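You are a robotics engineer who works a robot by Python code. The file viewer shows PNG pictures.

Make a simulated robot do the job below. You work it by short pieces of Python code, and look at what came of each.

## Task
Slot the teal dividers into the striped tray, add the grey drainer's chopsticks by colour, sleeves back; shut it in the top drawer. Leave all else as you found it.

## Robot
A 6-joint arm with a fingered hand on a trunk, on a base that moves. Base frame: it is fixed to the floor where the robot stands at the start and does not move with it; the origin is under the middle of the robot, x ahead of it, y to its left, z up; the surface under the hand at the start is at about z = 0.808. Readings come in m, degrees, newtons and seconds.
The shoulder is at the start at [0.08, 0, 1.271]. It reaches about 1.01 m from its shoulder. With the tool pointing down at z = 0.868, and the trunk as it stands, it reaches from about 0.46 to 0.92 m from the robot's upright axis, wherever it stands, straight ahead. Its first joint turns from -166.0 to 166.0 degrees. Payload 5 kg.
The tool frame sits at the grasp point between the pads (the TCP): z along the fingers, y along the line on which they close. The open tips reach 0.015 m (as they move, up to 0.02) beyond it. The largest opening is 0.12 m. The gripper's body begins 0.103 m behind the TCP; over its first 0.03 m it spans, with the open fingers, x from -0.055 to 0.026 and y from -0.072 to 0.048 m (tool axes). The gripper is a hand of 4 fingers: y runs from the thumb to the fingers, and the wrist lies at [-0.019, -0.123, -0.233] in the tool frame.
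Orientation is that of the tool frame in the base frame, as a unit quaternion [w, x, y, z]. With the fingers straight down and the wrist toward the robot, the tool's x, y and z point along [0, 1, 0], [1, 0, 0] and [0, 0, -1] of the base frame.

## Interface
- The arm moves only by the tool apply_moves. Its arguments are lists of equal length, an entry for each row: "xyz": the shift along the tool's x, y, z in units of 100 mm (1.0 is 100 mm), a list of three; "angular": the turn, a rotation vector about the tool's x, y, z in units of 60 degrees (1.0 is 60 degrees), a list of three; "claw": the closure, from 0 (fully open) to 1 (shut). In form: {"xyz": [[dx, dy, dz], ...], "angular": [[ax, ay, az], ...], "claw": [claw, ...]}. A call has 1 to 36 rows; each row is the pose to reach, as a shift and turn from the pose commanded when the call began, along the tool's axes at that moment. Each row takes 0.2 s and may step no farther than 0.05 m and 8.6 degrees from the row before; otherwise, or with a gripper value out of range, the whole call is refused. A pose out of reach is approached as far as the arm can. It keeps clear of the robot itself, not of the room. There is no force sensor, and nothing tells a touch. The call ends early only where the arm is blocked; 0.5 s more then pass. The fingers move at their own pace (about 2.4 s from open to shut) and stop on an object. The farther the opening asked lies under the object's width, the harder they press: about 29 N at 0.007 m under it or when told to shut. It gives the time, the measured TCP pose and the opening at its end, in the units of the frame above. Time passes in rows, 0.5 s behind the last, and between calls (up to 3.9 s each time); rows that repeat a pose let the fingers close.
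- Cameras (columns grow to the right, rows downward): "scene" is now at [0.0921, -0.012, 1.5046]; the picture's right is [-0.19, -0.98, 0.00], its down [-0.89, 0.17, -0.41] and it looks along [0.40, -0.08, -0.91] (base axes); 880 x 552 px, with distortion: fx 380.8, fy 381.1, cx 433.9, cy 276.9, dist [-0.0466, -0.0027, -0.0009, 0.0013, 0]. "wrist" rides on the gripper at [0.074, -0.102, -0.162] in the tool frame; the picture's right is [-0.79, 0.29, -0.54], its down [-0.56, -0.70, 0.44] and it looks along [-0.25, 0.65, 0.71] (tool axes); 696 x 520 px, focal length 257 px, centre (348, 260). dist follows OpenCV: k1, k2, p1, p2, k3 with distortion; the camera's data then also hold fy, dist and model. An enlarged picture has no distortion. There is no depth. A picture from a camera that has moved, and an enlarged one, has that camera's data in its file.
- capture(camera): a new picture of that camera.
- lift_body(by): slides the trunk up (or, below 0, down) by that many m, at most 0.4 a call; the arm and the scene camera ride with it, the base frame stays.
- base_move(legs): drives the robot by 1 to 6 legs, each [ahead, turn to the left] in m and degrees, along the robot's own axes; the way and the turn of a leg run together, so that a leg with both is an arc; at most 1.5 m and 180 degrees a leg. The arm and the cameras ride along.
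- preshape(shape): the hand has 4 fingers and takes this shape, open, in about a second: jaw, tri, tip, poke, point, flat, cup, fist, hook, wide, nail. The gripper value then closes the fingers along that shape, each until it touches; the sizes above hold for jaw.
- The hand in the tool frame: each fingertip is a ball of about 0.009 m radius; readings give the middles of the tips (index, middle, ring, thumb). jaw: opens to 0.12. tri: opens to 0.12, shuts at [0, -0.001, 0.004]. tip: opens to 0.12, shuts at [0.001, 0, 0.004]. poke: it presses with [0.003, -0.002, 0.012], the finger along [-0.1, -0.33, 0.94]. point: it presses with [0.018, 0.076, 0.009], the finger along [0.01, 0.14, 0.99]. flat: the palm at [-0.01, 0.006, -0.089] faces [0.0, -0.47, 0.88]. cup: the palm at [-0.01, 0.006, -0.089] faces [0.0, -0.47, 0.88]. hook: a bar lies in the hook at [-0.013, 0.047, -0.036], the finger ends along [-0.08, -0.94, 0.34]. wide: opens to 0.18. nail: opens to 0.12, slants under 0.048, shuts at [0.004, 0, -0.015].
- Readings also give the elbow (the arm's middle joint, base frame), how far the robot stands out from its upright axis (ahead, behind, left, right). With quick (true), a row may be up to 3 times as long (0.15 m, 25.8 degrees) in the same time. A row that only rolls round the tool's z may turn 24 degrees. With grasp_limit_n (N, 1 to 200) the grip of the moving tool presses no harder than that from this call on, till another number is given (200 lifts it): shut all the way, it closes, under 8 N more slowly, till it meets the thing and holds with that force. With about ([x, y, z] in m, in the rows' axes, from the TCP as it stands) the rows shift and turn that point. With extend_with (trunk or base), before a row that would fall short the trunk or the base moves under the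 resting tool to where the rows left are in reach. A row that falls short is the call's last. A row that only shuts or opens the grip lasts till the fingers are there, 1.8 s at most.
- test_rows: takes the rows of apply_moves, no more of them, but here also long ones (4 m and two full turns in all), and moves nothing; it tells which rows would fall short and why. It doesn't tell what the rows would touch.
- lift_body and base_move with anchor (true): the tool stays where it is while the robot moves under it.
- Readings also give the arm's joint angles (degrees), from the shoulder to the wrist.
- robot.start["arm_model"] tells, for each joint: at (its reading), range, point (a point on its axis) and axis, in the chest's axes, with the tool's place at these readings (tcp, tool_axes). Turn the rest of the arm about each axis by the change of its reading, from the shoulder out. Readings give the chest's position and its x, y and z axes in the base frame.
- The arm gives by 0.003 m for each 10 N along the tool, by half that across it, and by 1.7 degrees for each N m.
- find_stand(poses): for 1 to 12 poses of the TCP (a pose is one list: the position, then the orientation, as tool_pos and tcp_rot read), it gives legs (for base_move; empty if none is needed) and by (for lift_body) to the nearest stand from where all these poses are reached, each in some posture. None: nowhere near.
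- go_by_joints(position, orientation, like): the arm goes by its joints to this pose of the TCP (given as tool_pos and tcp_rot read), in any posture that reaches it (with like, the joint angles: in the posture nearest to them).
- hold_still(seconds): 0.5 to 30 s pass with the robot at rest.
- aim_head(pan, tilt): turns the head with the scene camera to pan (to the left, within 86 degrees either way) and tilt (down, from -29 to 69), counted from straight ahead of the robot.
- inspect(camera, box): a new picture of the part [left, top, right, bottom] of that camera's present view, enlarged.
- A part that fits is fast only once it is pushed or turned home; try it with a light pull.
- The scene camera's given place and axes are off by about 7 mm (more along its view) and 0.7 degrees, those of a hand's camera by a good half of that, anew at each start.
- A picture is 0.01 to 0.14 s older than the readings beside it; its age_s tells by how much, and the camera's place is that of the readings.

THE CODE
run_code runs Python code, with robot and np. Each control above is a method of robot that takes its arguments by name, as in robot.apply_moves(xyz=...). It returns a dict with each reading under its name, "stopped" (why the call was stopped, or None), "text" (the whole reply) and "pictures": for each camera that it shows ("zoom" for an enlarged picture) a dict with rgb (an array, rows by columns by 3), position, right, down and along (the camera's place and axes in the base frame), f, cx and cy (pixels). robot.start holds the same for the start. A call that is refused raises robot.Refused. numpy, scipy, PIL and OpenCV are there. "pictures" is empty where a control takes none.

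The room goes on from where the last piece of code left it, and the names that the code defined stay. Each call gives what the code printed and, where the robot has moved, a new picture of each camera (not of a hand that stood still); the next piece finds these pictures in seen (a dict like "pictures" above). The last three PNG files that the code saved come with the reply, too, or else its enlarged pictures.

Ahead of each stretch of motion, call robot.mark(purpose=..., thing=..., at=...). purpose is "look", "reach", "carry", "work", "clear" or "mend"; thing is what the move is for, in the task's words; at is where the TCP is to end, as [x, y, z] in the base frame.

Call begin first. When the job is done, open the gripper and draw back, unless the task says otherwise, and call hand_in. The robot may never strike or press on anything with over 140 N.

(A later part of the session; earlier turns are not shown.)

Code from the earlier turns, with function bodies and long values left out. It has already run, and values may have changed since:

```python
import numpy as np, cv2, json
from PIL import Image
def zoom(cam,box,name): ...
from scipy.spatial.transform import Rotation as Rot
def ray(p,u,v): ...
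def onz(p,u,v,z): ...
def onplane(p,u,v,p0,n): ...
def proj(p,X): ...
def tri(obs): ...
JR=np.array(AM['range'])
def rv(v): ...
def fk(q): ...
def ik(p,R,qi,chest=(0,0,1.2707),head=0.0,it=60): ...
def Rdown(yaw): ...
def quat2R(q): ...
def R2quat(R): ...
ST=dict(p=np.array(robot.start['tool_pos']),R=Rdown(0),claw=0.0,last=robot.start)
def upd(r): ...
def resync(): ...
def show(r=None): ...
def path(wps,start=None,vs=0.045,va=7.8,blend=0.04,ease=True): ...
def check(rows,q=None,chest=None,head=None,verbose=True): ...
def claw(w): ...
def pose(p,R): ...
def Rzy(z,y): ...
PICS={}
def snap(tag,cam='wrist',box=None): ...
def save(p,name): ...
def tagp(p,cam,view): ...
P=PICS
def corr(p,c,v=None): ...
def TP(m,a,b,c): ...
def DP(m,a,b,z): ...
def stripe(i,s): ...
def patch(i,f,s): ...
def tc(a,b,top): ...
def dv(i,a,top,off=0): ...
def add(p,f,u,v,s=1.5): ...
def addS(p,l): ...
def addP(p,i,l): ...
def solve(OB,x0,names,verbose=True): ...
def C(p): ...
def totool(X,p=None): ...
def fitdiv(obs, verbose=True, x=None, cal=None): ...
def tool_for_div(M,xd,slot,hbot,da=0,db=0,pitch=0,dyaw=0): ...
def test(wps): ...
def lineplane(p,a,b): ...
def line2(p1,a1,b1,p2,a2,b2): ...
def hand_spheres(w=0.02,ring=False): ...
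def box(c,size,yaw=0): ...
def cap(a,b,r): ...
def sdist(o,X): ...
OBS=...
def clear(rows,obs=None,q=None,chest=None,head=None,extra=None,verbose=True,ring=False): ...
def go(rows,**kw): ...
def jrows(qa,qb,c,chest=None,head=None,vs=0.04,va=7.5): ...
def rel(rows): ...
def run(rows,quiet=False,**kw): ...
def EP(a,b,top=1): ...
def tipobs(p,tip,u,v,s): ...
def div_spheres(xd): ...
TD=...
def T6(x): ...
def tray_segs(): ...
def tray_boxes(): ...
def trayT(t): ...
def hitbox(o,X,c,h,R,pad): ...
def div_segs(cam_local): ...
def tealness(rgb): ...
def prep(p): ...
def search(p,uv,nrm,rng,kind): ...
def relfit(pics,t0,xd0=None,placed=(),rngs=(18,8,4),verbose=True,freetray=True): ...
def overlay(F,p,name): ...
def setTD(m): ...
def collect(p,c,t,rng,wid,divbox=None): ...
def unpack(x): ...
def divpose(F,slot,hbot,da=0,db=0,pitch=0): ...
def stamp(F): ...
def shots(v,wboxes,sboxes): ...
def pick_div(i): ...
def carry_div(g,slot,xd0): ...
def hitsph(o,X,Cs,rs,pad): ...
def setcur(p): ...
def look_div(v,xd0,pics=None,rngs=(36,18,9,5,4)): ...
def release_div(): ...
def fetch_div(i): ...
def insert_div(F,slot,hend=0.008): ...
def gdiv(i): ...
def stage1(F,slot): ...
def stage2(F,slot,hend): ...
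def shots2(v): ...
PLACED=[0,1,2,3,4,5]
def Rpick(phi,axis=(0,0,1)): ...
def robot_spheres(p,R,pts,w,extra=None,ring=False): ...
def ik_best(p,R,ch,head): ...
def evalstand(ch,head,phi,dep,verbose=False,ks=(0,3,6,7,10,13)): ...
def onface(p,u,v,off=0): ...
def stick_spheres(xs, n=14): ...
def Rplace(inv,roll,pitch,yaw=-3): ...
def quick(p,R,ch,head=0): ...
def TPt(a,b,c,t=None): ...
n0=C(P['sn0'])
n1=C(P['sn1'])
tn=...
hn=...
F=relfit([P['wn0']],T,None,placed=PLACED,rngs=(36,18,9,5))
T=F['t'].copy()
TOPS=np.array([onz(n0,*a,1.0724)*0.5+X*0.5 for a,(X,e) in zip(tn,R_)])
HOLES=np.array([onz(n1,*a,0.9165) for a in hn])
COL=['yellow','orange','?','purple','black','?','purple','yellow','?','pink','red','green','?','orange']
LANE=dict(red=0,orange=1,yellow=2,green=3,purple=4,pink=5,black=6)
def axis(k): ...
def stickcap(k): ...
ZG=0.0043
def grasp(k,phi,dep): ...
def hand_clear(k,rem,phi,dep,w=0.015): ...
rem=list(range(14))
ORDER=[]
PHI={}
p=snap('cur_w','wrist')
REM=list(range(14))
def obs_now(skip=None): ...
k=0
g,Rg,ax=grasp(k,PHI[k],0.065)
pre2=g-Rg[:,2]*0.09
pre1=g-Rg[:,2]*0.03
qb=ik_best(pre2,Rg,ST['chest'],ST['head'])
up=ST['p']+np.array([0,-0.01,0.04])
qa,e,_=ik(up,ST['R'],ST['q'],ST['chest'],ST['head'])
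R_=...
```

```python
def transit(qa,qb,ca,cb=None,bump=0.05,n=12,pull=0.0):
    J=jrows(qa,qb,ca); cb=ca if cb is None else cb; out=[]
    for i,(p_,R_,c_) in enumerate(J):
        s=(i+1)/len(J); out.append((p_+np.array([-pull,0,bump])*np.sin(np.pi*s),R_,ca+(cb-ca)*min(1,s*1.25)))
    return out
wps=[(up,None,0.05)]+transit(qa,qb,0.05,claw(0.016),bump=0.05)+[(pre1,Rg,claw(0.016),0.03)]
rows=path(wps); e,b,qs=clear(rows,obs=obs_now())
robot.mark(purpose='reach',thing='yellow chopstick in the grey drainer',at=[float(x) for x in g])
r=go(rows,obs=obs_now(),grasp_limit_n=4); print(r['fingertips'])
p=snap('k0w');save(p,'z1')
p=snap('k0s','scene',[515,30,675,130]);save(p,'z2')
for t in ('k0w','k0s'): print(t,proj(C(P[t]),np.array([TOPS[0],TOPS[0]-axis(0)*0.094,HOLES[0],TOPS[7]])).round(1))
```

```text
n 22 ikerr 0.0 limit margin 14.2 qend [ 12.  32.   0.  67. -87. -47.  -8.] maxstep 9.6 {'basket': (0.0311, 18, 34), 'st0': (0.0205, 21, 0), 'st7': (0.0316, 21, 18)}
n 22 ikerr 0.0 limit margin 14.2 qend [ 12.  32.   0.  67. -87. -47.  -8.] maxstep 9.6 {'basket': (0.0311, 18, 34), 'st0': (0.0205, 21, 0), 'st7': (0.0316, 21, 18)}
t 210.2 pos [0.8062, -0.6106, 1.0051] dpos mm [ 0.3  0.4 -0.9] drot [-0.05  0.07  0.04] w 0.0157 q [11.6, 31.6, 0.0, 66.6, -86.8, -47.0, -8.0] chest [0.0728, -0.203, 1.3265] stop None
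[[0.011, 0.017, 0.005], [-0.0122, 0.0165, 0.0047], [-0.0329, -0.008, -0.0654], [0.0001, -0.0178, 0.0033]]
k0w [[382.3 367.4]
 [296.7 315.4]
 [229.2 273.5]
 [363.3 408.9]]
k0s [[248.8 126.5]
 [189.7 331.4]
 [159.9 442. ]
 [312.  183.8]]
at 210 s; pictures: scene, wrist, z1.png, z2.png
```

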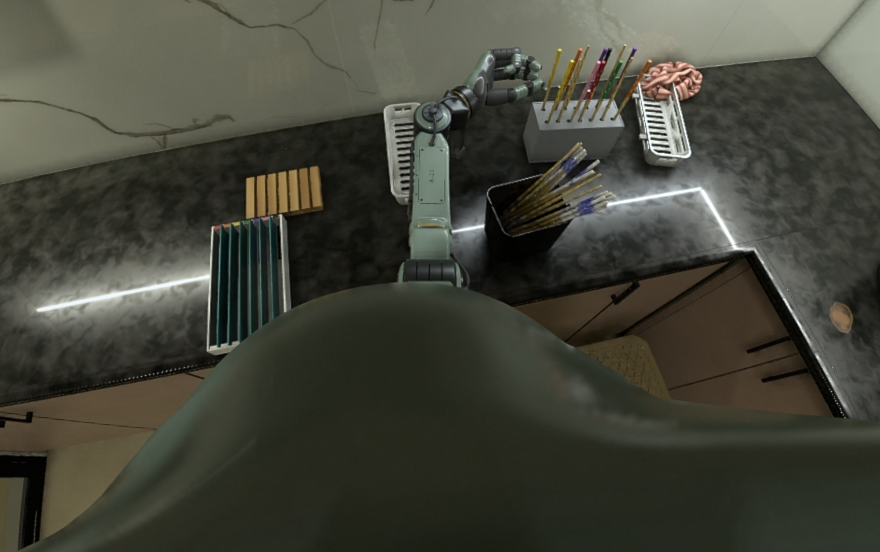

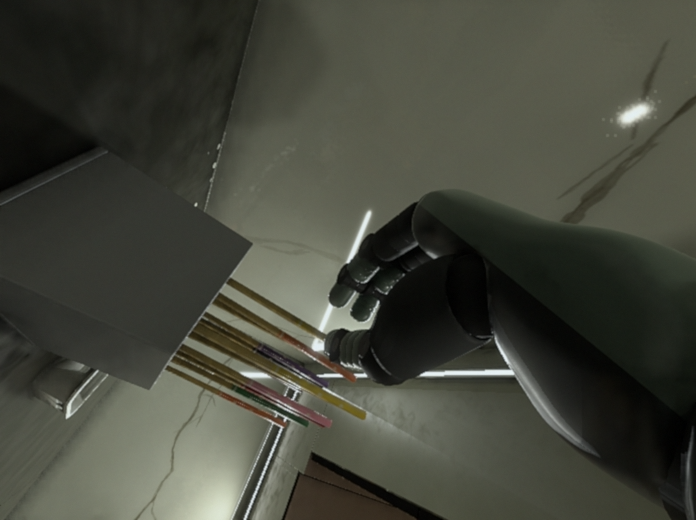

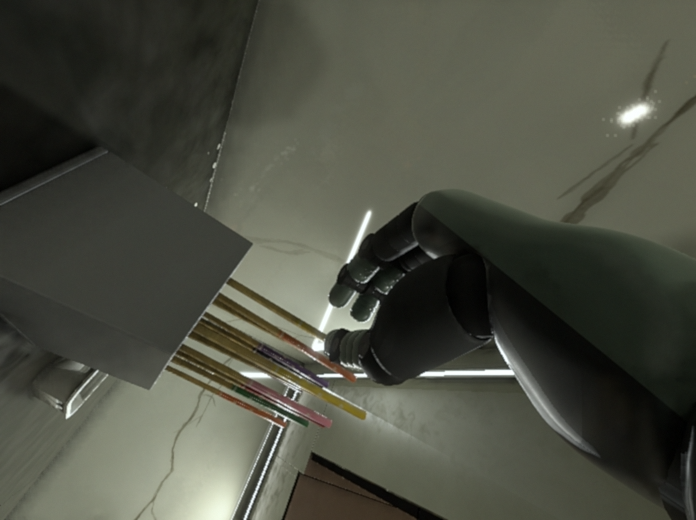

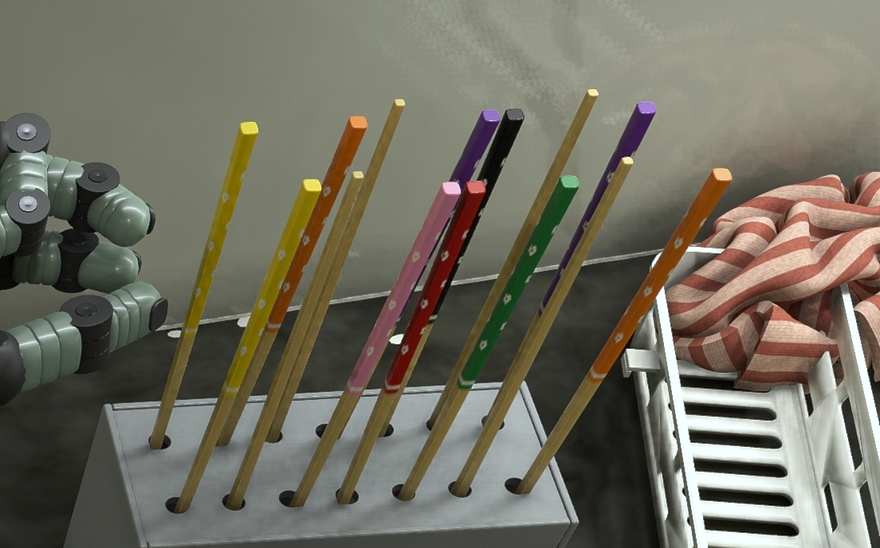

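```python
def draw(p,segs=(),pts=(),name='z1',gain=1.0,balls=()):
    im=np.clip(p['rgb'].astype(float)*gain,0,255).astype(np.uint8).copy(); c=C(p)
    for a_,b_ in segs:
        uv=proj(c,np.array([a_+(b_-a_)*s for s in np.linspace(0,1,6)]))
        cv2.polylines(im,[np.round(uv*16).astype(np.int32)],False,(0,255,255),1,cv2.LINE_AA,4)
    for X in pts:
        uv=proj(c,X)[0]; cv2.circle(im,tuple(np.round(uv*16).astype(int).tolist()),40,(255,0,255),1,cv2.LINE_AA,4)
    for X,r_ in balls:
        uv=proj(c,X)[0]; d=(X-np.array(c['position']))@np.array(c['along']); cv2.circle(im,tuple(np.round(uv*16).astype(int).tolist()),int(16*r_*c['f']/d),(255,255,0),1,cv2.LINE_AA,4)
    Image.fromarray(im).save(name+'.png')
def tips():
    return [(ST['mp']+ST['mR']@np.array(f),0.009) for i,f in enumerate(ST['last']['fingertips']) if i!=2]
p=snap('k0wz','wrist',[200,255,420,440])
draw(p,[(TOPS[j],TOPS[j]-axis(j)*0.156) for j in (0,1,7,9,13)],TOPS,'z1',1.8,tips())
draw(P['k0s'],[(TOPS[j],TOPS[j]-axis(j)*0.156) for j in (0,1,7,9,13)],TOPS,'z2',1.0,tips())
Image.fromarray(np.clip(p['rgb']*1.8,0,255).astype(np.uint8)).save('z3.png')
```

```text
at 210 s; pictures: z1.png, z2.png, z3.png
```

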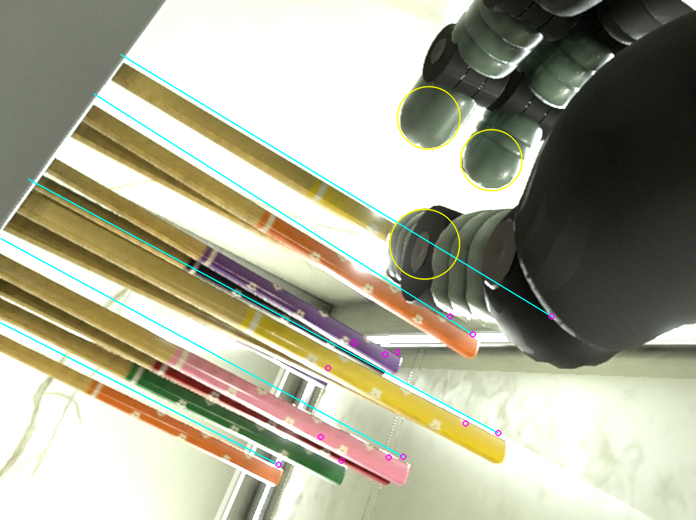

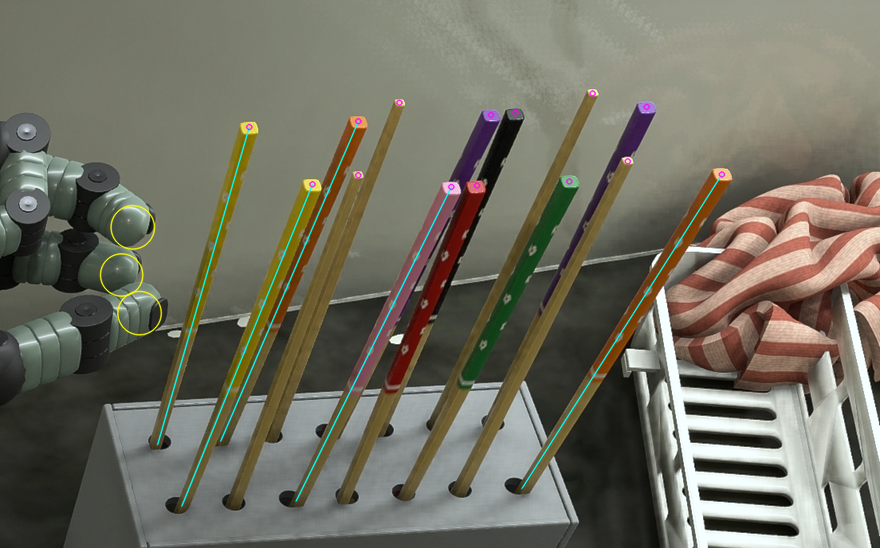

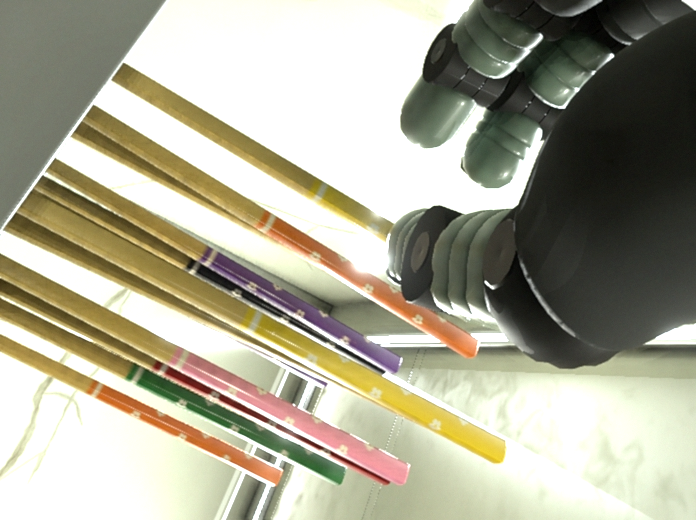

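```python
W={1:(476,348),7:(503,451),9:(407,473),3:(401,364),11:(344,476),13:(279,477)}
S={1:(358,122),7:(312,185),9:(451,188),3:(491,116),11:(569,182),13:(722,174)}
cw,cs=C(P['k0wz']),C(P['k0s'])
print(cw['f'],cs['f'],cw['position'],cs['position'])
for j in W:
    X,res=tri([(cw,*W[j]),(cs,*S[j])]); print(j,X.round(4),((X-TOPS[j])*1e3).round(1),np.round(np.array(res)*1e3,1), 'wrist only',((onz(cw,*W[j],1.0724)-TOPS[j])*1e3).round(1))
p=snap('k0s2','scene',[505,50,565,110]); draw(p,[(TOPS[j],TOPS[j]-axis(j)*0.156) for j in (0,)],[],'z1',1.3,tips())
print([proj(C(p),t[0]).round(1) for t in tips()],p['f'])
Image.fromarray(np.clip(p['rgb']*1.3,0,255).astype(np.uint8)).save('z2.png')
```

```text
722.7 1916.4 [ 0.7366 -0.4423  0.9202] [ 0.1676 -0.2239  1.5593]
1 [ 0.7866 -0.6813  1.0746] [-3.9  2.3  2.2] [0.4 0.4] wrist only [-4.8  5.1  0. ]
7 [ 0.7574 -0.6498  1.0747] [-3.9  2.3  2.3] [0.3 0.3] wrist only [-4.4  5.1  0. ]
9 [ 0.7428 -0.6995  1.0748] [-4.   2.7  2.4] [0.2 0.2] wrist only [-4.3  6.4  0. ]
3 [ 0.7774 -0.732   1.0748] [-3.8  2.7  2.4] [0.1 0.1] wrist only [-4.4  7.2  0. ]
11 [ 0.7343 -0.7437  1.0749] [-4.1  3.   2.5] [0.4 0.4] wrist only [-4.4  7.3  0. ]
13 [ 0.7239 -0.8017  1.0746] [-3.6  2.7  2.2] [0.7 0.7] wrist only [-4.   6.7  0. ]
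[array([[441.3, 253.7]]), array([[460.5, 171.7]]), array([[472.1, 319.3]])] 3299.8
at 210 s; pictures: z1.png, z2.png
```

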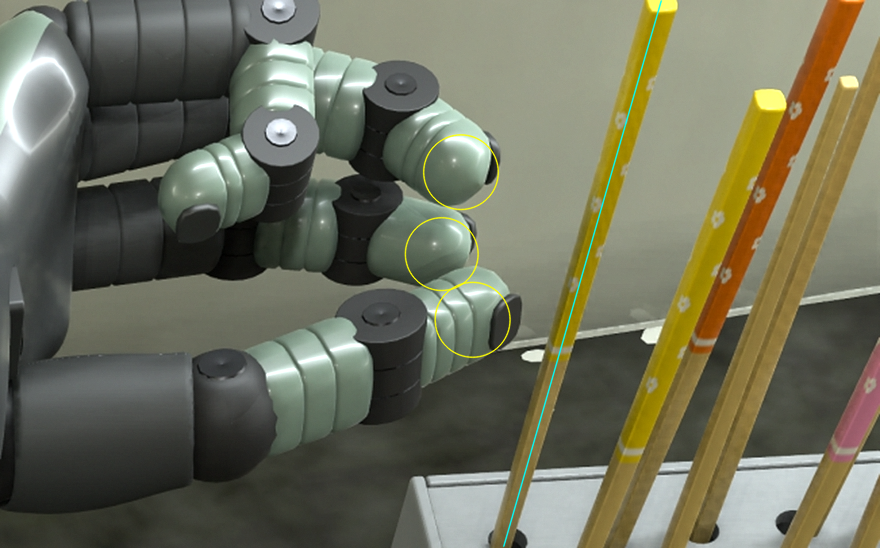

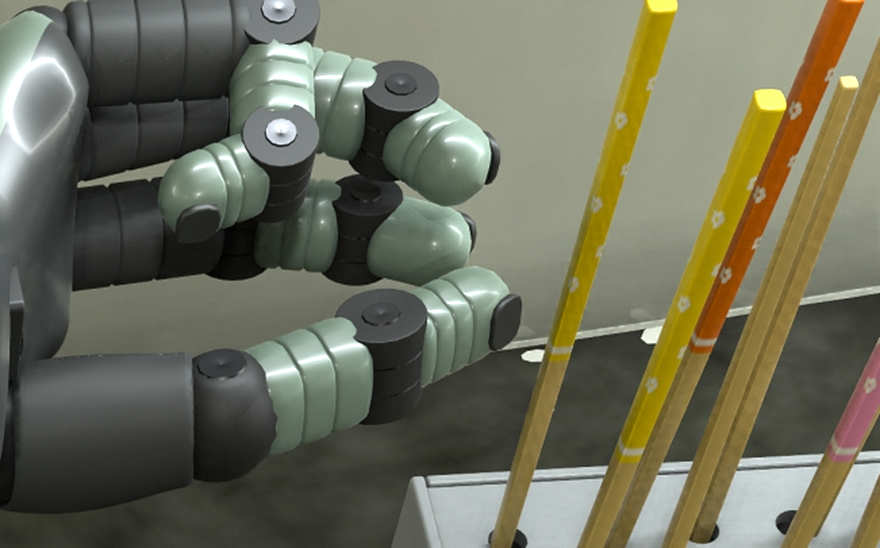

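```python
DLT=np.array([-0.004,0.0018,0.002]); TOPS=TOPS+DLT; HOLES=HOLES+DLT
OBS['drainer']=('box',OBS['drainer'][1]+DLT*[1,1,0.5],OBS['drainer'][2]+[0,0,0.001],OBS['drainer'][3])
g,Rg,ax=grasp(0,PHI[0],0.065)
rows=path([(g-Rg[:,2]*0.016,Rg,None,0.02),(g,Rg,None,0.015)])
rows+=[(g,Rg,1.0)]
r=go(rows,obs=obs_now(0),grasp_limit_n=4); print(r['fingertips'])
p=snap('g0s','scene',[520,35,600,115]); draw(p,[],[],'z1',1.3)
p=snap('g0w','wrist',[200,255,420,440]); draw(p,[],[],'z2',1.5)
```

```text
n 5 ikerr 0.0 limit margin 65.0 qend [ 15.  32.   0.  67. -86. -44.  -9.] maxstep 1.0 {'st1': (0.0232, 4, 0), 'st2': (0.0448, 4, 0), 'st7': (0.0089, 3, 18), 'st8': (0.024, 3, 18)}
t 212.5 pos [0.7976, -0.639, 1.0101] dpos mm [ 0.4 -0.2  0.8] drot [-0.05  0.07  0.04] w 0.0034 q [14.4, 31.6, 0.0, 67.2, -85.6, -44.2, -9.1] chest [0.0727, -0.2031, 1.3265] stop None
[[0.0126, 0.0089, 0.0048], [-0.012, 0.0096, 0.0037], [-0.0318, -0.0075, -0.0678], [0.0, -0.012, 0.0031]]
at 212 s; pictures: scene, wrist, z1.png, z2.png
```

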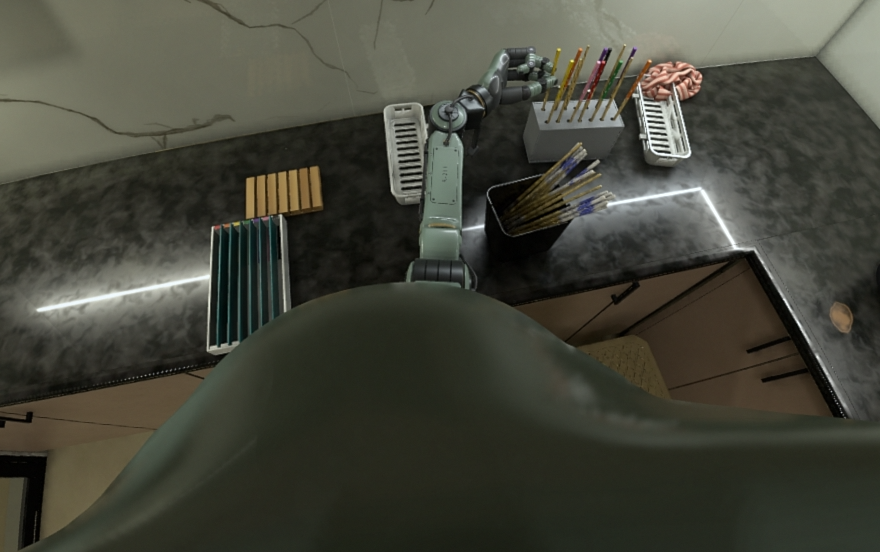

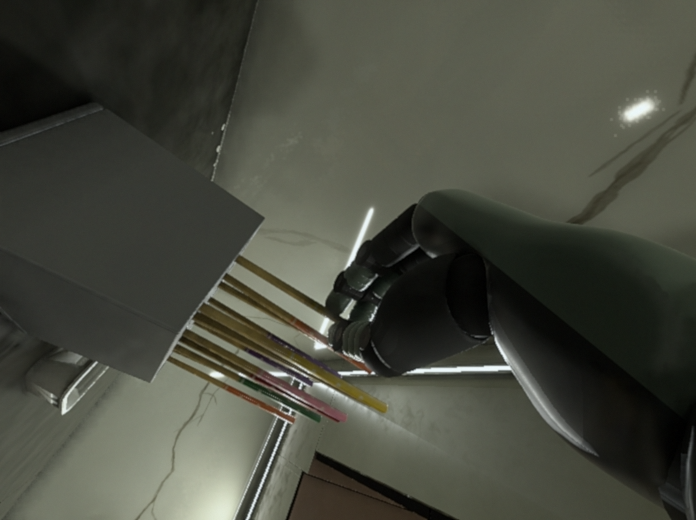

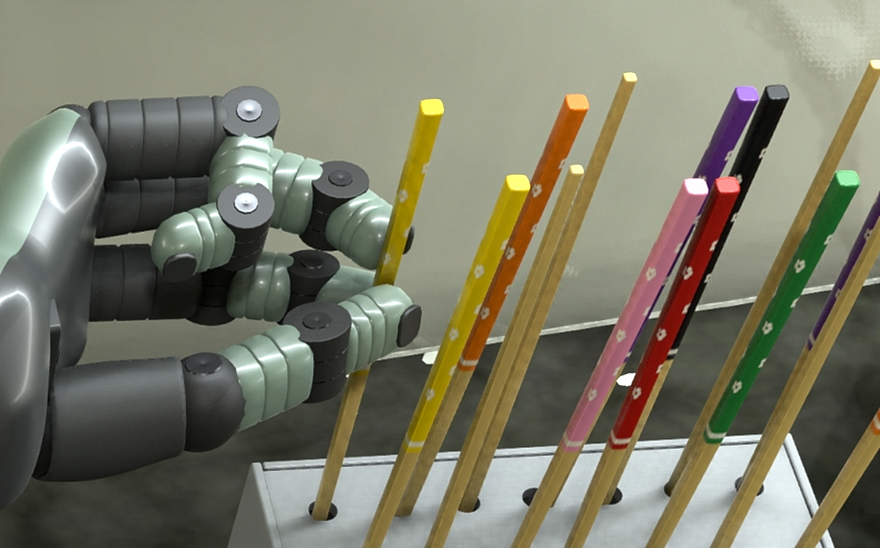

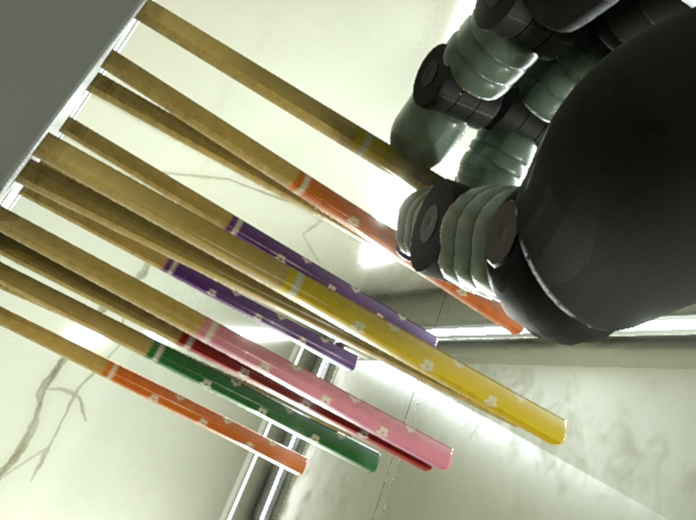

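```python
def plane(p,uv1,uv2):
    c=C(p); o,d1=ray(c,*uv1); _,d2=ray(c,*uv2); n=np.cross(d1,d2); return o,n/np.linalg.norm(n)
def line_tool(pl1,pl2,pic,xs=(-0.065,0,0.09)):
    out=[]
    for x in xs:
        A=np.array([pl1[1],pl2[1],pic['tR'][:,0]]); b_=np.array([pl1[1]@pl1[0],pl2[1]@pl2[0],pic['tR'][:,0]@pic['tp']+x])
        out.append(totool(np.linalg.solve(A,b_),pic))
    return np.array(out)
pl1=plane(P['g0w'],(143,12),(410,174)); pl2=plane(P['g0s'],(431,105),(322,512))
print(line_tool(pl1,pl2,P['g0s'])*1e3)
p=snap('g0w2','wrist',[270,270,370,350]); draw(p,[],[],'z1',2.5,tips())
p=snap('g0s2','scene',[530,45,580,105]); draw(p,[],[],'z2',1.3,tips())
```

```text
[[-65.      -3.6303   0.5099]
 [ -0.      -4.3183   1.2697]
 [ 90.      -5.2708   2.3217]]
at 212 s; pictures: z1.png, z2.png
```

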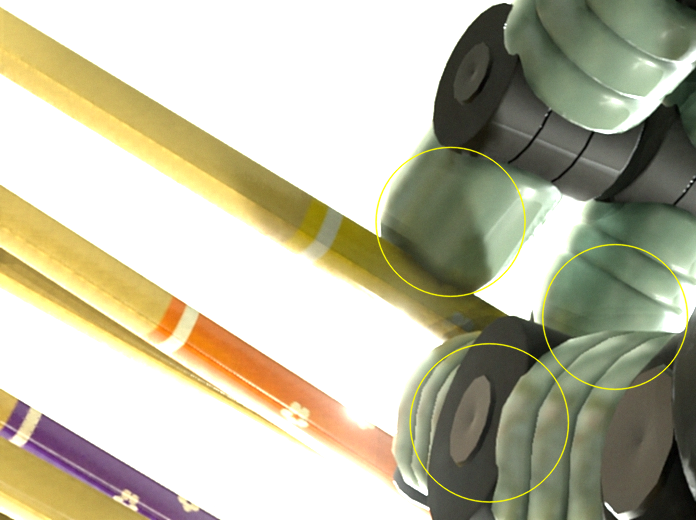

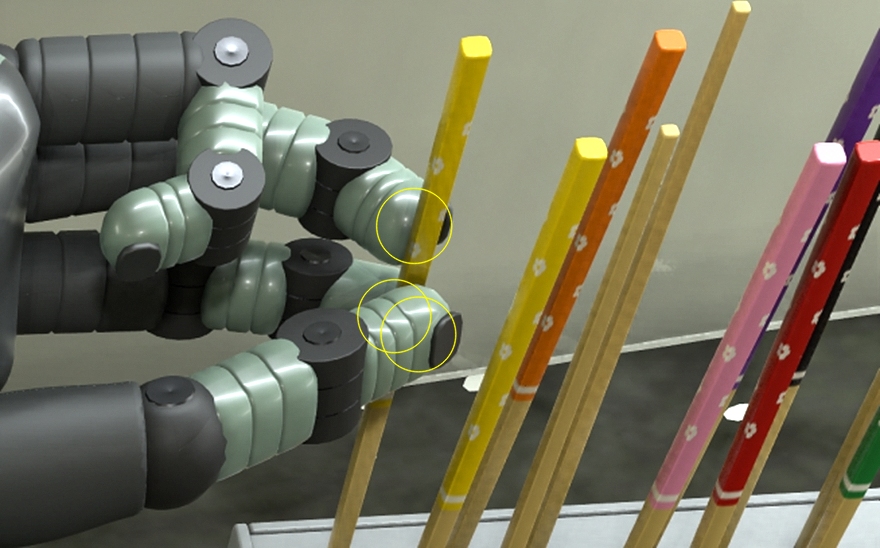

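```python
PITCH=0.02193
def place_pose(lane,inv,pitch,roll,dep,hz,a_tip=0.1305,off=(-0.0012,0.0045),db=0.0):
    """pose with the stick's pinch point at height hz; free end at |a|=a_tip"""
    R=Rplace(inv,roll,pitch,np.degrees(T[2])); L=0.260-dep
    a_=(-a_tip+L*np.cos(np.radians(pitch)))*(1 if not inv else -1)
    X=TPt(a_,(3-lane)*PITCH+db,hz); return X-R@np.array([0,off[0],off[1]]),R
def carry_rows(k,g,Rg,ax,hp,hR,dep,bump=0.04,lift=0.118,back=0.06):
    p1=g+ax*lift; p2=p1+np.array([0,0,0.008])-Rg[:,2]*back
    qa,e,_=ik(p2,Rg,ST['q'],ST['chest'],ST['head'])
    hp2=hp+np.array([0,0,0.02])
    qb,e2,_=ik(hp2,hR,[-25,36,0,82,32,-97,-52],ST['chest'],ST['head']); assert max(e,e2)<1e-3
    wps=[(g+ax*0.02,Rg,1,0.02),(p1,Rg,1,0.035),(p2,Rg,1,0.035)]+transit(qa,qb,1,1,bump=bump)+[(hp,hR,1,0.02)]
    return path(wps,va=7.0,vs=0.042)
hp,hR=place_pose(LANE['yellow'],0,10.5,0,0.065,0.053+0.037)
rows=carry_rows(0,g,Rg,ax,hp,hR,0.065)
ex=stick_spheres(-0.065)
e,b,qs=clear(rows[6:],obs=obs_now(0),extra=ex)
for p_,R_,c_ in rows: print(p_.round(3),(p_+R_@[0.195,0,0.0045]).round(3))
```

```text
n 22 ikerr 0.0 limit margin 14.9 qend [-25.  23.   0. 102.  30. -99. -57.] maxstep 6.6 {'counter': (0.0364, 9, 49), 'tray': (0.0038, 13, 49), 'stand': (0.021, 10, 49), 'basket': (0.0003, 5, 49)}
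[ 0.797 -0.639  1.015] [ 0.802 -0.652  0.82 ]
[ 0.796 -0.638  1.032] [ 0.802 -0.652  0.838]
[ 0.796 -0.636  1.062] [ 0.801 -0.65   0.868]
[ 0.795 -0.634  1.096] [ 0.8   -0.648  0.901]
[ 0.796 -0.622  1.12 ] [ 0.801 -0.636  0.925]
[ 0.8   -0.596  1.129] [ 0.805 -0.609  0.935]
[ 0.808 -0.565  1.123] [ 0.812 -0.569  0.928]
[ 0.817 -0.534  1.108] [ 0.82  -0.52   0.913]
[ 0.827 -0.502  1.09 ] [ 0.824 -0.467  0.898]
[ 0.835 -0.467  1.072] [ 0.825 -0.414  0.885]
[ 0.842 -0.43   1.055] [ 0.822 -0.361  0.874]
[ 0.846 -0.392  1.04 ] [ 0.815 -0.309  0.866]
[ 0.847 -0.354  1.025] [ 0.804 -0.26   0.86 ]
[ 0.846 -0.315  1.012] [ 0.79  -0.213  0.856]
[ 0.843 -0.276  1.   ] [ 0.773 -0.168  0.853]
[ 0.837 -0.237  0.988] [ 0.752 -0.126  0.852]
[ 0.828 -0.198  0.978] [ 0.729 -0.087  0.852]
[ 0.817 -0.16   0.968] [ 0.704 -0.051  0.853]
[ 0.804 -0.122  0.959] [ 0.676 -0.018  0.855]
[ 0.787 -0.086  0.951] [0.647 0.012 0.857]
[ 0.768 -0.05   0.944] [0.615 0.037 0.861]
[ 0.747 -0.016  0.938] [0.582 0.059 0.865]
[0.722 0.016 0.933] [0.548 0.077 0.869]
[0.696 0.046 0.929] [0.514 0.091 0.874]
[0.669 0.073 0.925] [0.481 0.1   0.879]
[0.649 0.091 0.918] [0.459 0.105 0.876]
[0.641 0.098 0.909] [0.451 0.107 0.869]
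[0.641 0.098 0.903] [0.451 0.107 0.863]
at 212 s; pictures: none, as the robot has not moved
```

```python
rows=carry_rows(0,g,Rg,ax,hp,hR,0.065,bump=0.09)
e,b,qs=clear(rows[6:],obs=obs_now(0),extra=ex)
print(np.round([(p_+R_@[0.195,0,0.0045])[2] for p_,R_,c_ in rows],3)); print(np.round([p_[2] for p_,R_,c_ in rows],3))
assert min(v[0] for v in b.values())>0.009
fp,fR=place_pose(LANE['yellow'],0,10.5,0,0.065,0.053)
robot.mark(purpose='carry',thing='yellow chopstick to the yellow lane of the tray',at=[float(x) for x in fp])
r=go(rows,obs=obs_now(0)); print(r['fingertips']); REM.remove(0)
p=snap('h0w');draw(p,[(ST['mp']+ST['mR']@[-0.065,-0.0012,0.0045],ST['mp']+ST['mR']@[0.195,-0.0012,0.0045])],[],'z1',1.5)
```

```text
n 22 ikerr 0.0 limit margin 14.2 qend [-25.  23.   0. 102.  30. -99. -57.] maxstep 6.9 {'counter': (0.049, 21, 49), 'tray': (0.0105, 21, 49), 'basket': (0.0418, 5, 49)}
[0.82  0.838 0.868 0.901 0.926 0.935 0.933 0.926 0.919 0.914 0.91  0.908 0.905 0.904 0.902 0.901 0.9   0.899 0.897 0.896 0.894 0.892 0.89  0.888 0.886 0.878
 0.869 0.863]
[1.015 1.032 1.062 1.096 1.12  1.13  1.128 1.121 1.111 1.102 1.091 1.081 1.07  1.059 1.047 1.036 1.024 1.012 1.    0.989 0.977 0.965 0.954 0.943 0.933 0.92
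 0.909 0.903]
n 28 ikerr 0.0 limit margin 14.2 qend [-25.  23.   0. 102.  30. -99. -57.] maxstep 6.9 {'tray': (0.0384, 27, 0), 'st1': (0.0237, 0, 0), 'st2': (0.045, 0, 0), 'st7': (0.0162, 0, 18), 'st8': (0.0286, 0, 18)}
t 218.5 pos [0.6405, 0.0982, 0.9022] dpos mm [-0.8  0.1 -1.1] drot [ 0.01 -0.18 -0.01] w 0.0012 q [-25.3, 23.5, 0.0, 102.2, 29.4, -98.5, -57.3] chest [0.0728, -0.2029, 1.3265] stop None
[[0.0126, 0.0089, 0.0048], [-0.0116, 0.0098, 0.0039], [-0.0336, -0.0065, -0.074], [0.001, -0.0122, 0.0036]]
at 219 s; pictures: scene, wrist, z1.png
```

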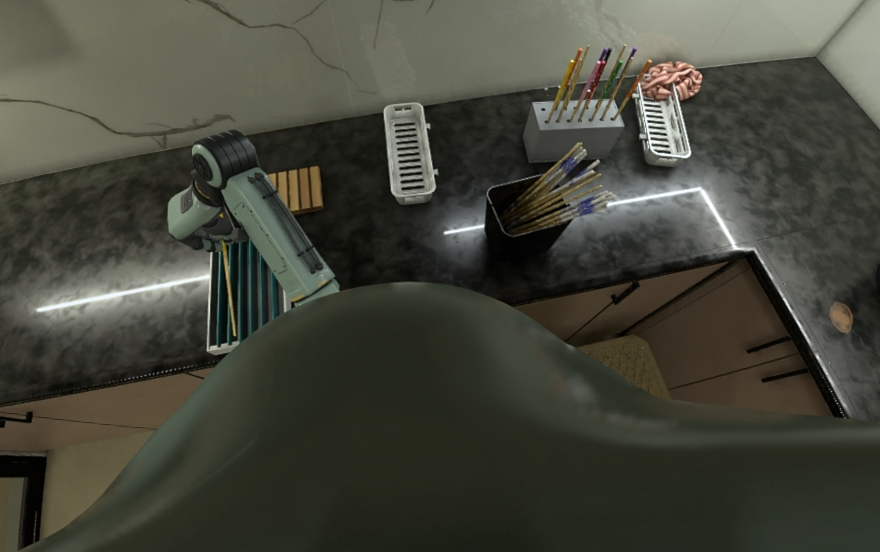

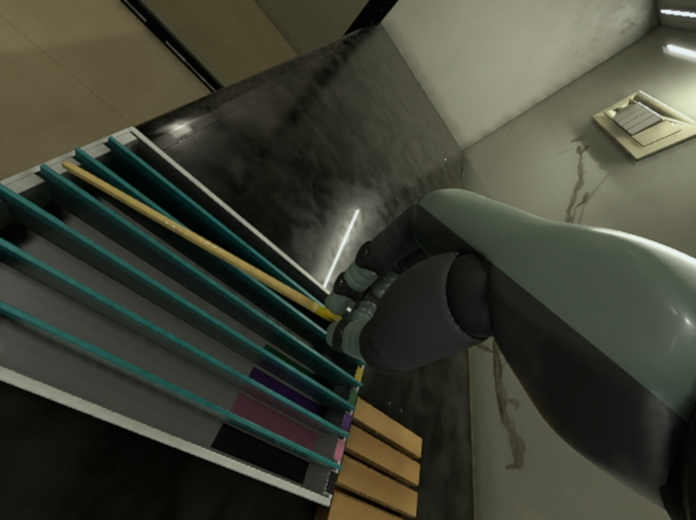

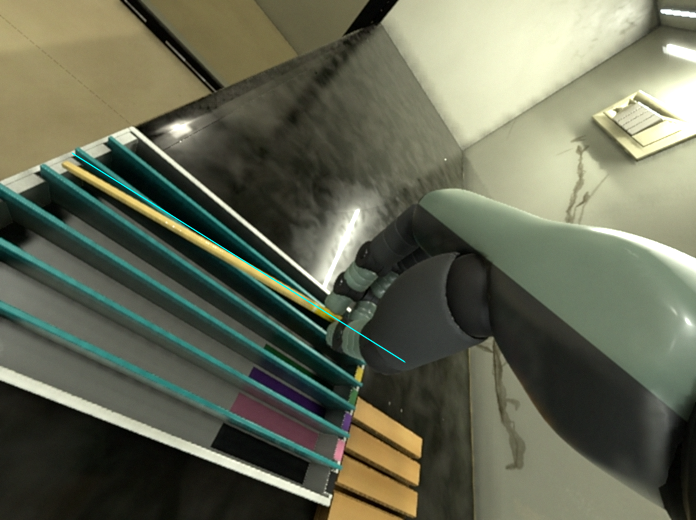

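```python
def tray_segs():
    s=[]
    for i in range(6):
        b_=(2.5-i)*PITCH; s.append((TPt(-0.14,b_,0.0396),TPt(0.14,b_,0.0396)))
    cs=[TPt(sa*0.1445,sb*0.0795,0.0317) for sa,sb in ((1,1),(1,-1),(-1,-1),(-1,1))]
    return s+[(cs[i],cs[(i+1)%4]) for i in range(4)]
p=snap('h0wz','wrist',[20,110,180,230]);draw(p,tray_segs(),[],'z1',1.5)
p=snap('h0sz','scene',[170,230,370,360]);draw(p,tray_segs(),[],'z2',1.5)
p=snap('h0wr','wrist',[280,270,380,345]);draw(p,[],[],'z3',1.8)
```

```text
at 219 s; pictures: z1.png, z2.png, z3.png
```

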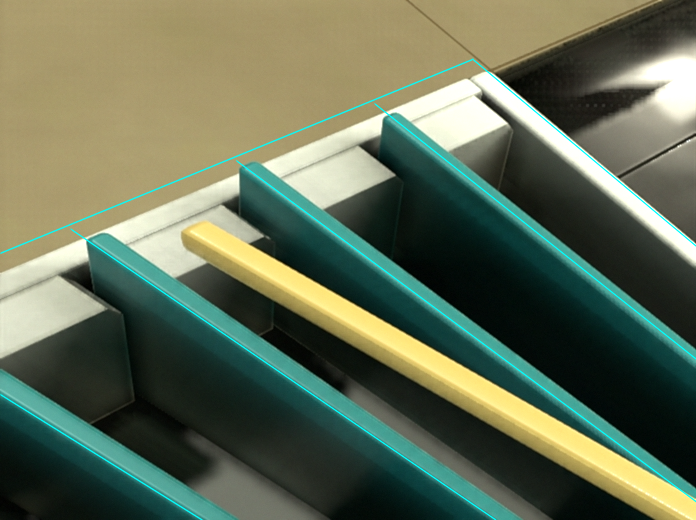

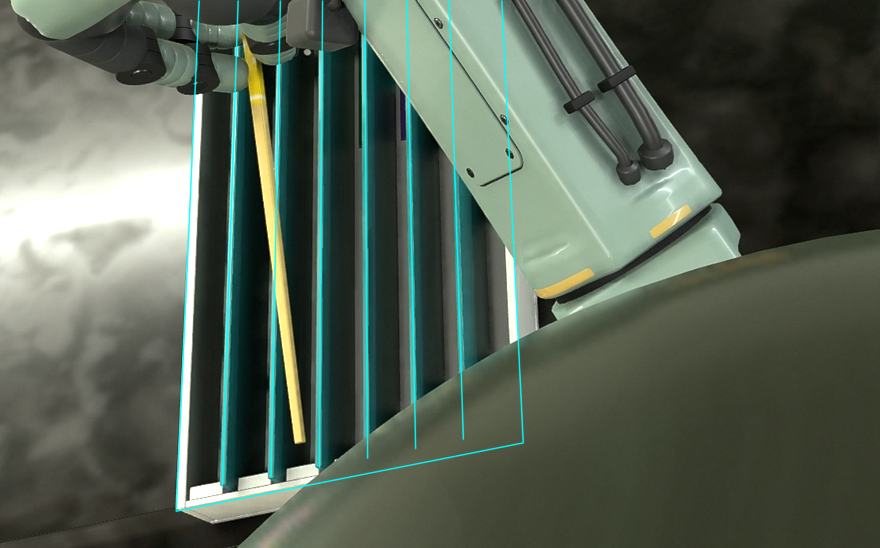

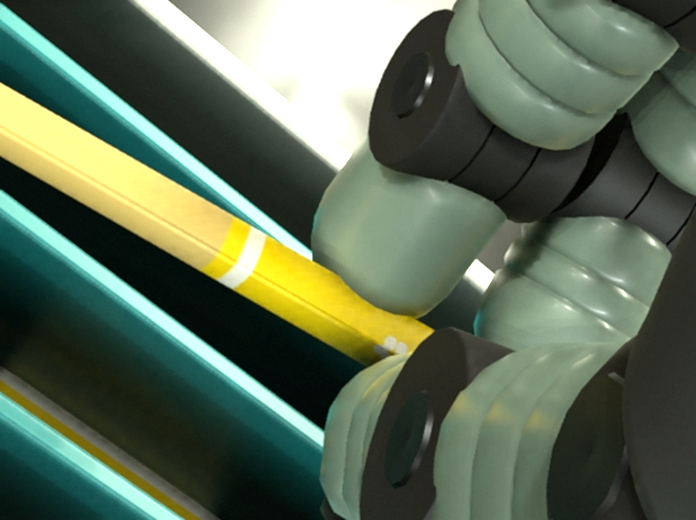

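```python
def totray(X): c_,R_=trayT(T); return R_.T@(np.array(X)-c_)
cw,cs=C(P['h0wz']),C(P['h0sz'])
X,res=tri([(cw,187,238),(cs,300,442)]); print('tip tray',totray(X)*1e3,'tool',totool(X)*1e3,res)
for x in (0.193,0.195,0.197):
    X=onplane(cw,187,238,ST['mp']+ST['mR'][:,0]*x,ST['mR'][:,0]); print(x,totray(X)*1e3,totool(X)*1e3)
cr=C(P['h0wr'])
for y in (-0.0015,):
    X=onplane(cr,217,248,ST['mp']+ST['mR'][:,1]*y,ST['mR'][:,1]); print('sleeve edge tool',totool(X)*1e3)
# divider near-top corners and block edges
for nm,w_,s_ in (('d1',(393,115),(226,484)),('d2',(250,163),(274,476)),('corner',(484,71),(178,509))):
    X,res=tri([(cw,*w_),(cs,*s_)]); print(nm,totray(X)*1e3,np.array(res)*1e3, totray(onz(cw,*w_,TD['z0']+(0.0396 if nm[0]=='d' else 0.0317)))*1e3)
print('block floor corner',totray(onz(cw,273,326,TD['z0']+0.0039))*1e3,totray(onz(cw,134,401,TD['z0']+0.0039))*1e3)
print('block top corner',totray(onplane(cw,272,237,TPt(0,1.5*PITCH-0.0015,0),trayT(T)[1][:,1]))*1e3)
print(TD)
```

```text
tip tray [-129.4062   15.0523   48.766 ] tool [193.9581  -8.1651   8.7234] [0.00023275089274798886, 0.00023275089274813715]
0.193 [-128.6965   14.1331   50.1717] [193.      -9.0838   7.4733]
0.195 [-130.1488   15.5877   47.0827] [195.      -7.6304  10.2401]
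0.197 [-131.6012   17.0423   43.9936] [197.      -6.1771  13.0068]
sleeve edge tool [26.9857 -1.5     7.4832]
d1 [-138.2531   55.0871   37.8727] [1.1198 1.1198] [-137.5334   55.2805   39.6   ]
d2 [-139.3019   33.068    38.6283] [1.164 1.164] [-139.0218   33.8614   39.6   ]
corner [-143.0526   80.0427   29.7768] [0.4093 0.4093] [-142.1331   79.1069   31.7   ]
block floor corner [-133.8579   32.056     3.9   ] [-133.6079    9.7463    3.9   ]
block top corner [-133.7105   31.395    30.1611]
{'L': np.float64(0.2891786153684754), 'W': np.float64(0.15926616939366636), 'H': np.float64(0.031672797069855776), 'F': np.float64(0.00390537289311883), 'pitch': np.float64(0.021925836472960532), 'sw': np.float64(0.016269361048830026), 'sx': np.float64(0.04460607924317821), 'pw': np.float64(0.014216998983242728), 'px0': np.float64(0.13546477883433036), 'px1': np.float64(0.14385097530191912), 'pz': np.float64(0.03186726227950182), 'wall': 0.003, 'z0': np.float64(0.8089170906734738)}
at 219 s; pictures: none, as the robot has not moved
```

```python
def final_pose(lane,inv,tip_t,pin_t,hz=0.052,tip_c=0.0125,a_tip=0.1295):
    """tip_t,pin_t: measured tool coords of free end and of the stick at the pinch"""
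    tip_t=np.array(tip_t);pin_t=np.array(pin_t); L=np.linalg.norm(tip_t-pin_t); b_=(3-lane)*PITCH; sg=-1 if not inv else 1
    Xt=TPt(sg*a_tip,b_,tip_c); Xp=TPt(sg*(a_tip-np.sqrt(L*L-(hz-tip_c)**2)),b_,hz)
    d0=ST['R']@(tip_t-pin_t)/L; d1=(Xt-Xp)/L; v=np.cross(d0,d1); R=rv(v/np.linalg.norm(v)*np.arcsin(np.linalg.norm(v)))@ST['R']
    return Xp-R@pin_t,R
fp,fR=final_pose(2,0,[0.194,-0.0082,0.0087],[0,-0.0015,0.0058])
print(totray(fp)*1e3,np.degrees(Rot.from_matrix(fR@ST['R'].T).as_rotvec()),[totray(fp+fR@np.array(f))[2]*1e3-9 for f in ST['last']['fingertips']])
mid=fp+np.array([0,0,0.028])
rows=path([(mid,fR,1,0.012),(fp,fR,1,0.012)])+[(fp,fR,1),(fp,fR,claw(0.017))]
r=go(rows,obs=obs_now())
p=snap('r0w');draw(p,[],[],'z1',1.8)
p=snap('r0sz','scene',[170,200,370,360]);draw(p,[],[],'z2',1.8)
```

```text
[59.5319 23.4254 57.7064] [ 0.3844 -0.4011 -1.9364] [np.float64(41.67881802399255), np.float64(47.1351614320722), np.float64(127.66862910273468), np.float64(44.89540186633779)]
n 8 ikerr 0.0 limit margin 16.9 qend [-25.  20.   0. 100.  28. -93. -58.] maxstep 1.6 {'counter': (0.0402, 5, 0), 'tray': (0.0017, 5, 0)}
t 221.5 pos [0.641, 0.0991, 0.8654] dpos mm [ 0.5  0.6 -1.2] drot [-0.09  0.22  0.11] w 0.0172 q [-25.6, 20.3, 0.0, 100.2, 28.3, -92.7, -58.4] chest [0.0727, -0.2029, 1.3265] stop None
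at 222 s; pictures: scene, wrist, z1.png, z2.png
```

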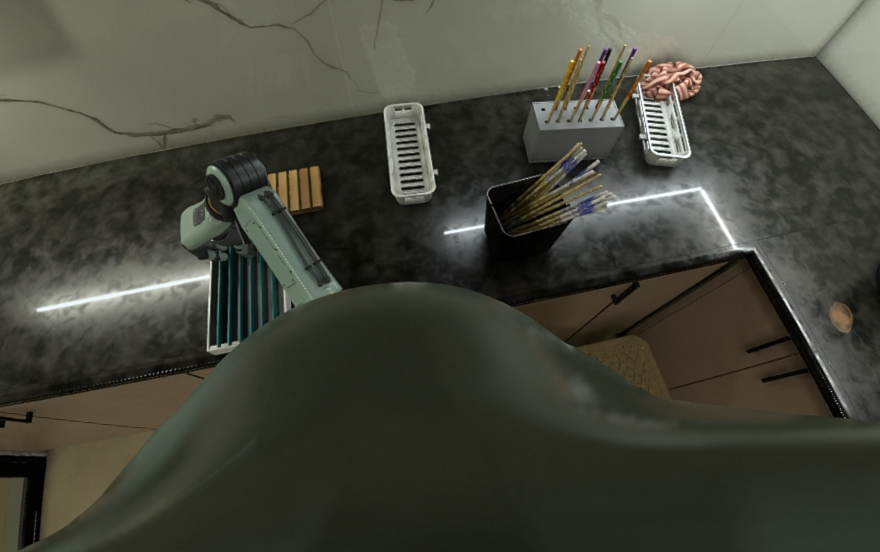

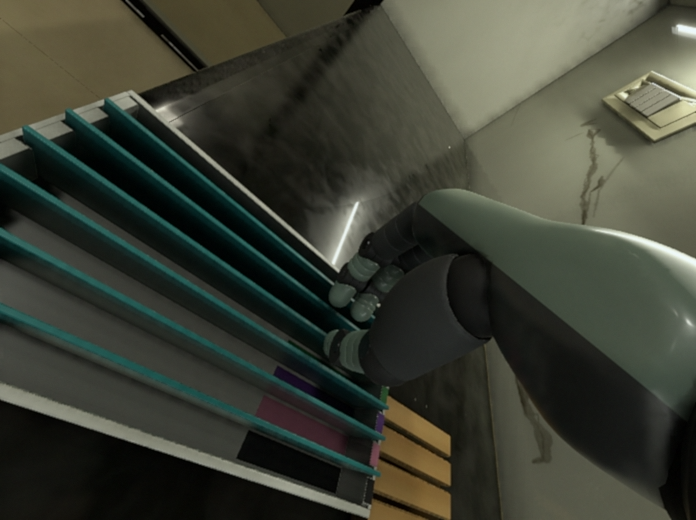

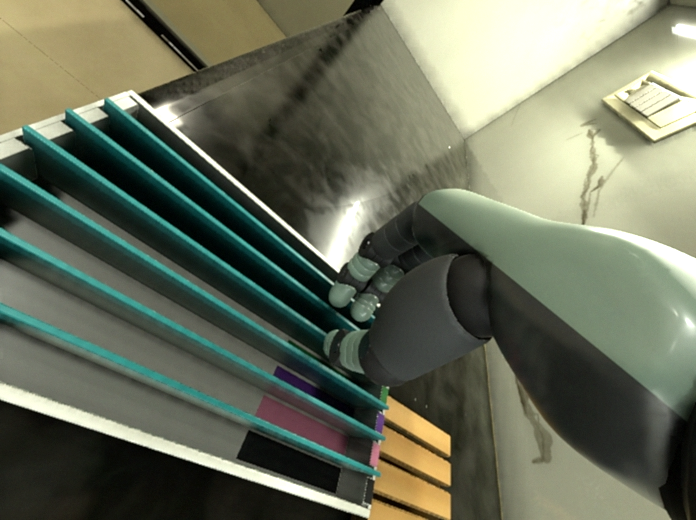

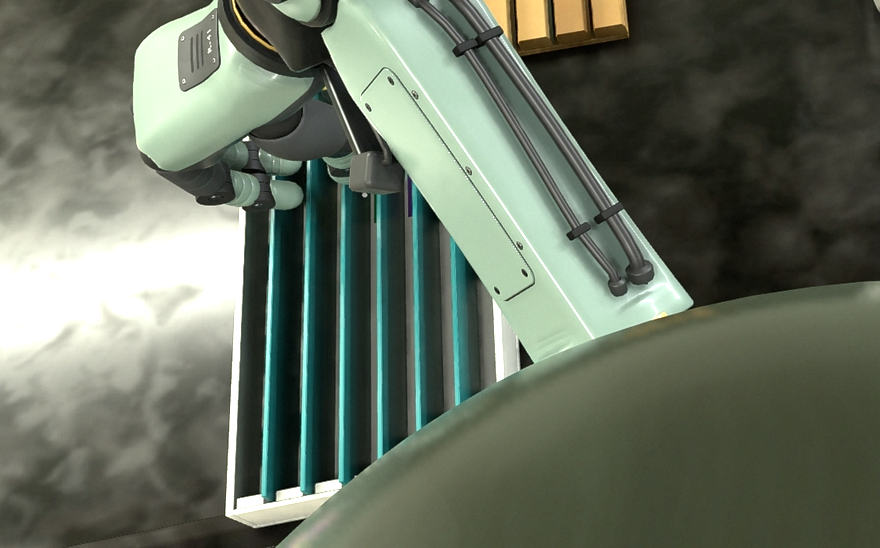

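```python
SB=np.array([-0.0001,-0.0009,-0.0003])  # what TOPS hold beyond the scene camera's rays
TOPS0=TOPS.copy()
cs0=C(P['k0s'])
for j in S: print(j,(proj(cs0,TOPS[j])[0]-S[j]).round(1),end=' ')
def look_tops(name='z1'):
    c0_=C(snap('tmp','scene')); uv=proj(c0_,np.array([TOPS0[0],TOPS0[13],HOLES[7],HOLES[13],TOPS0[6]]))
    u0,v0=uv.min(0)-[14,14]; bx=[u0,v0,u0+140,v0+88]
    p=snap('tops','scene',bx); draw(p,[],[TOPS[j]-SB for j in REM],name,1.15); return p
p=look_tops()
print({j:tuple(proj(C(p),TOPS[j]-SB)[0].round(0)) for j in REM})
ZG=0.0033
def reach_rows(k,dep,w=0.016,bump=0.055,stop=None,q_seed=None):
    g,Rg,ax=grasp(k,PHI[k],dep)
    pre2=g-Rg[:,2]*0.085; pre1=g-Rg[:,2]*0.028
    up=ST['p']+np.array([0,-0.003,0.035]); qa,e,_=ik(up,ST['R'],ST['q'],ST['chest'],ST['head']); assert e<1e-3
    qb,e,_=ik(pre2,Rg,[12,32,0,67,-80,-47,-15],ST['chest'],ST['head']); assert e<1e-3
    wps=[(up,None,None,0.03)]+transit(qa,qb,ST['claw'],claw(w),bump=bump)+[(pre1,Rg,claw(w),0.03)]
    if stop is None: wps+=[(g,Rg,claw(w),0.014)]
    return path(wps,vs=0.045,va=7.6),g,Rg,ax
for ph in (-99,-95,-92): print(ph,hand_clear(7,REM,ph,0.065,0.017))
rows,g,Rg,ax=reach_rows(7,0.065,w=0.017); clear(rows,obs=obs_now(7));
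```

```text
1 [1.6 1.2] 7 [1.5 1.5] 9 [2.  1.1] 3 [1.9 0.8] 11 [2.7 1.7] 13 [3.  2.7] {1: (np.float64(301.0), np.float64(113.0)), 2: (np.float64(348.0), np.float64(92.0)), 3: (np.float64(452.0), np.float64(106.0)), 4: (np.float64(480.0), np.float64(104.0)), 5: (np.float64(568.0), np.float64(82.0)), 6: (np.float64(630.0), np.float64(97.0)), 7: (np.float64(249.0), np.float64(185.0)), 8: (np.float64(301.0), np.float64(175.0)), 9: (np.float64(407.0), np.float64(188.0)), 10: (np.float64(436.0), np.float64(187.0)), 11: (np.float64(541.0), np.float64(182.0)), 12: (np.float64(608.0), np.float64(159.0)), 13: (np.float64(715.0), np.float64(174.0))}
-99 0.010251851350216874
-95 0.011269110961152384
-92 0.012013124241234437
n 24 ikerr 0.0 limit margin 18.3 qend [ 17.  27.   0.  79. -71. -45. -23.] maxstep 8.2 {'counter': (0.0483, 0, 0), 'tray': (0.0098, 0, 0), 'holder': (0.0359, 23, 34), 'st1': (0.0165, 23, 7), 'st2': (0.0389, 23, 7), 'st8': (0.0121, 23, 7), 'st9': (0.0389, 23, 18)}
at 222 s; pictures: z1.png
```

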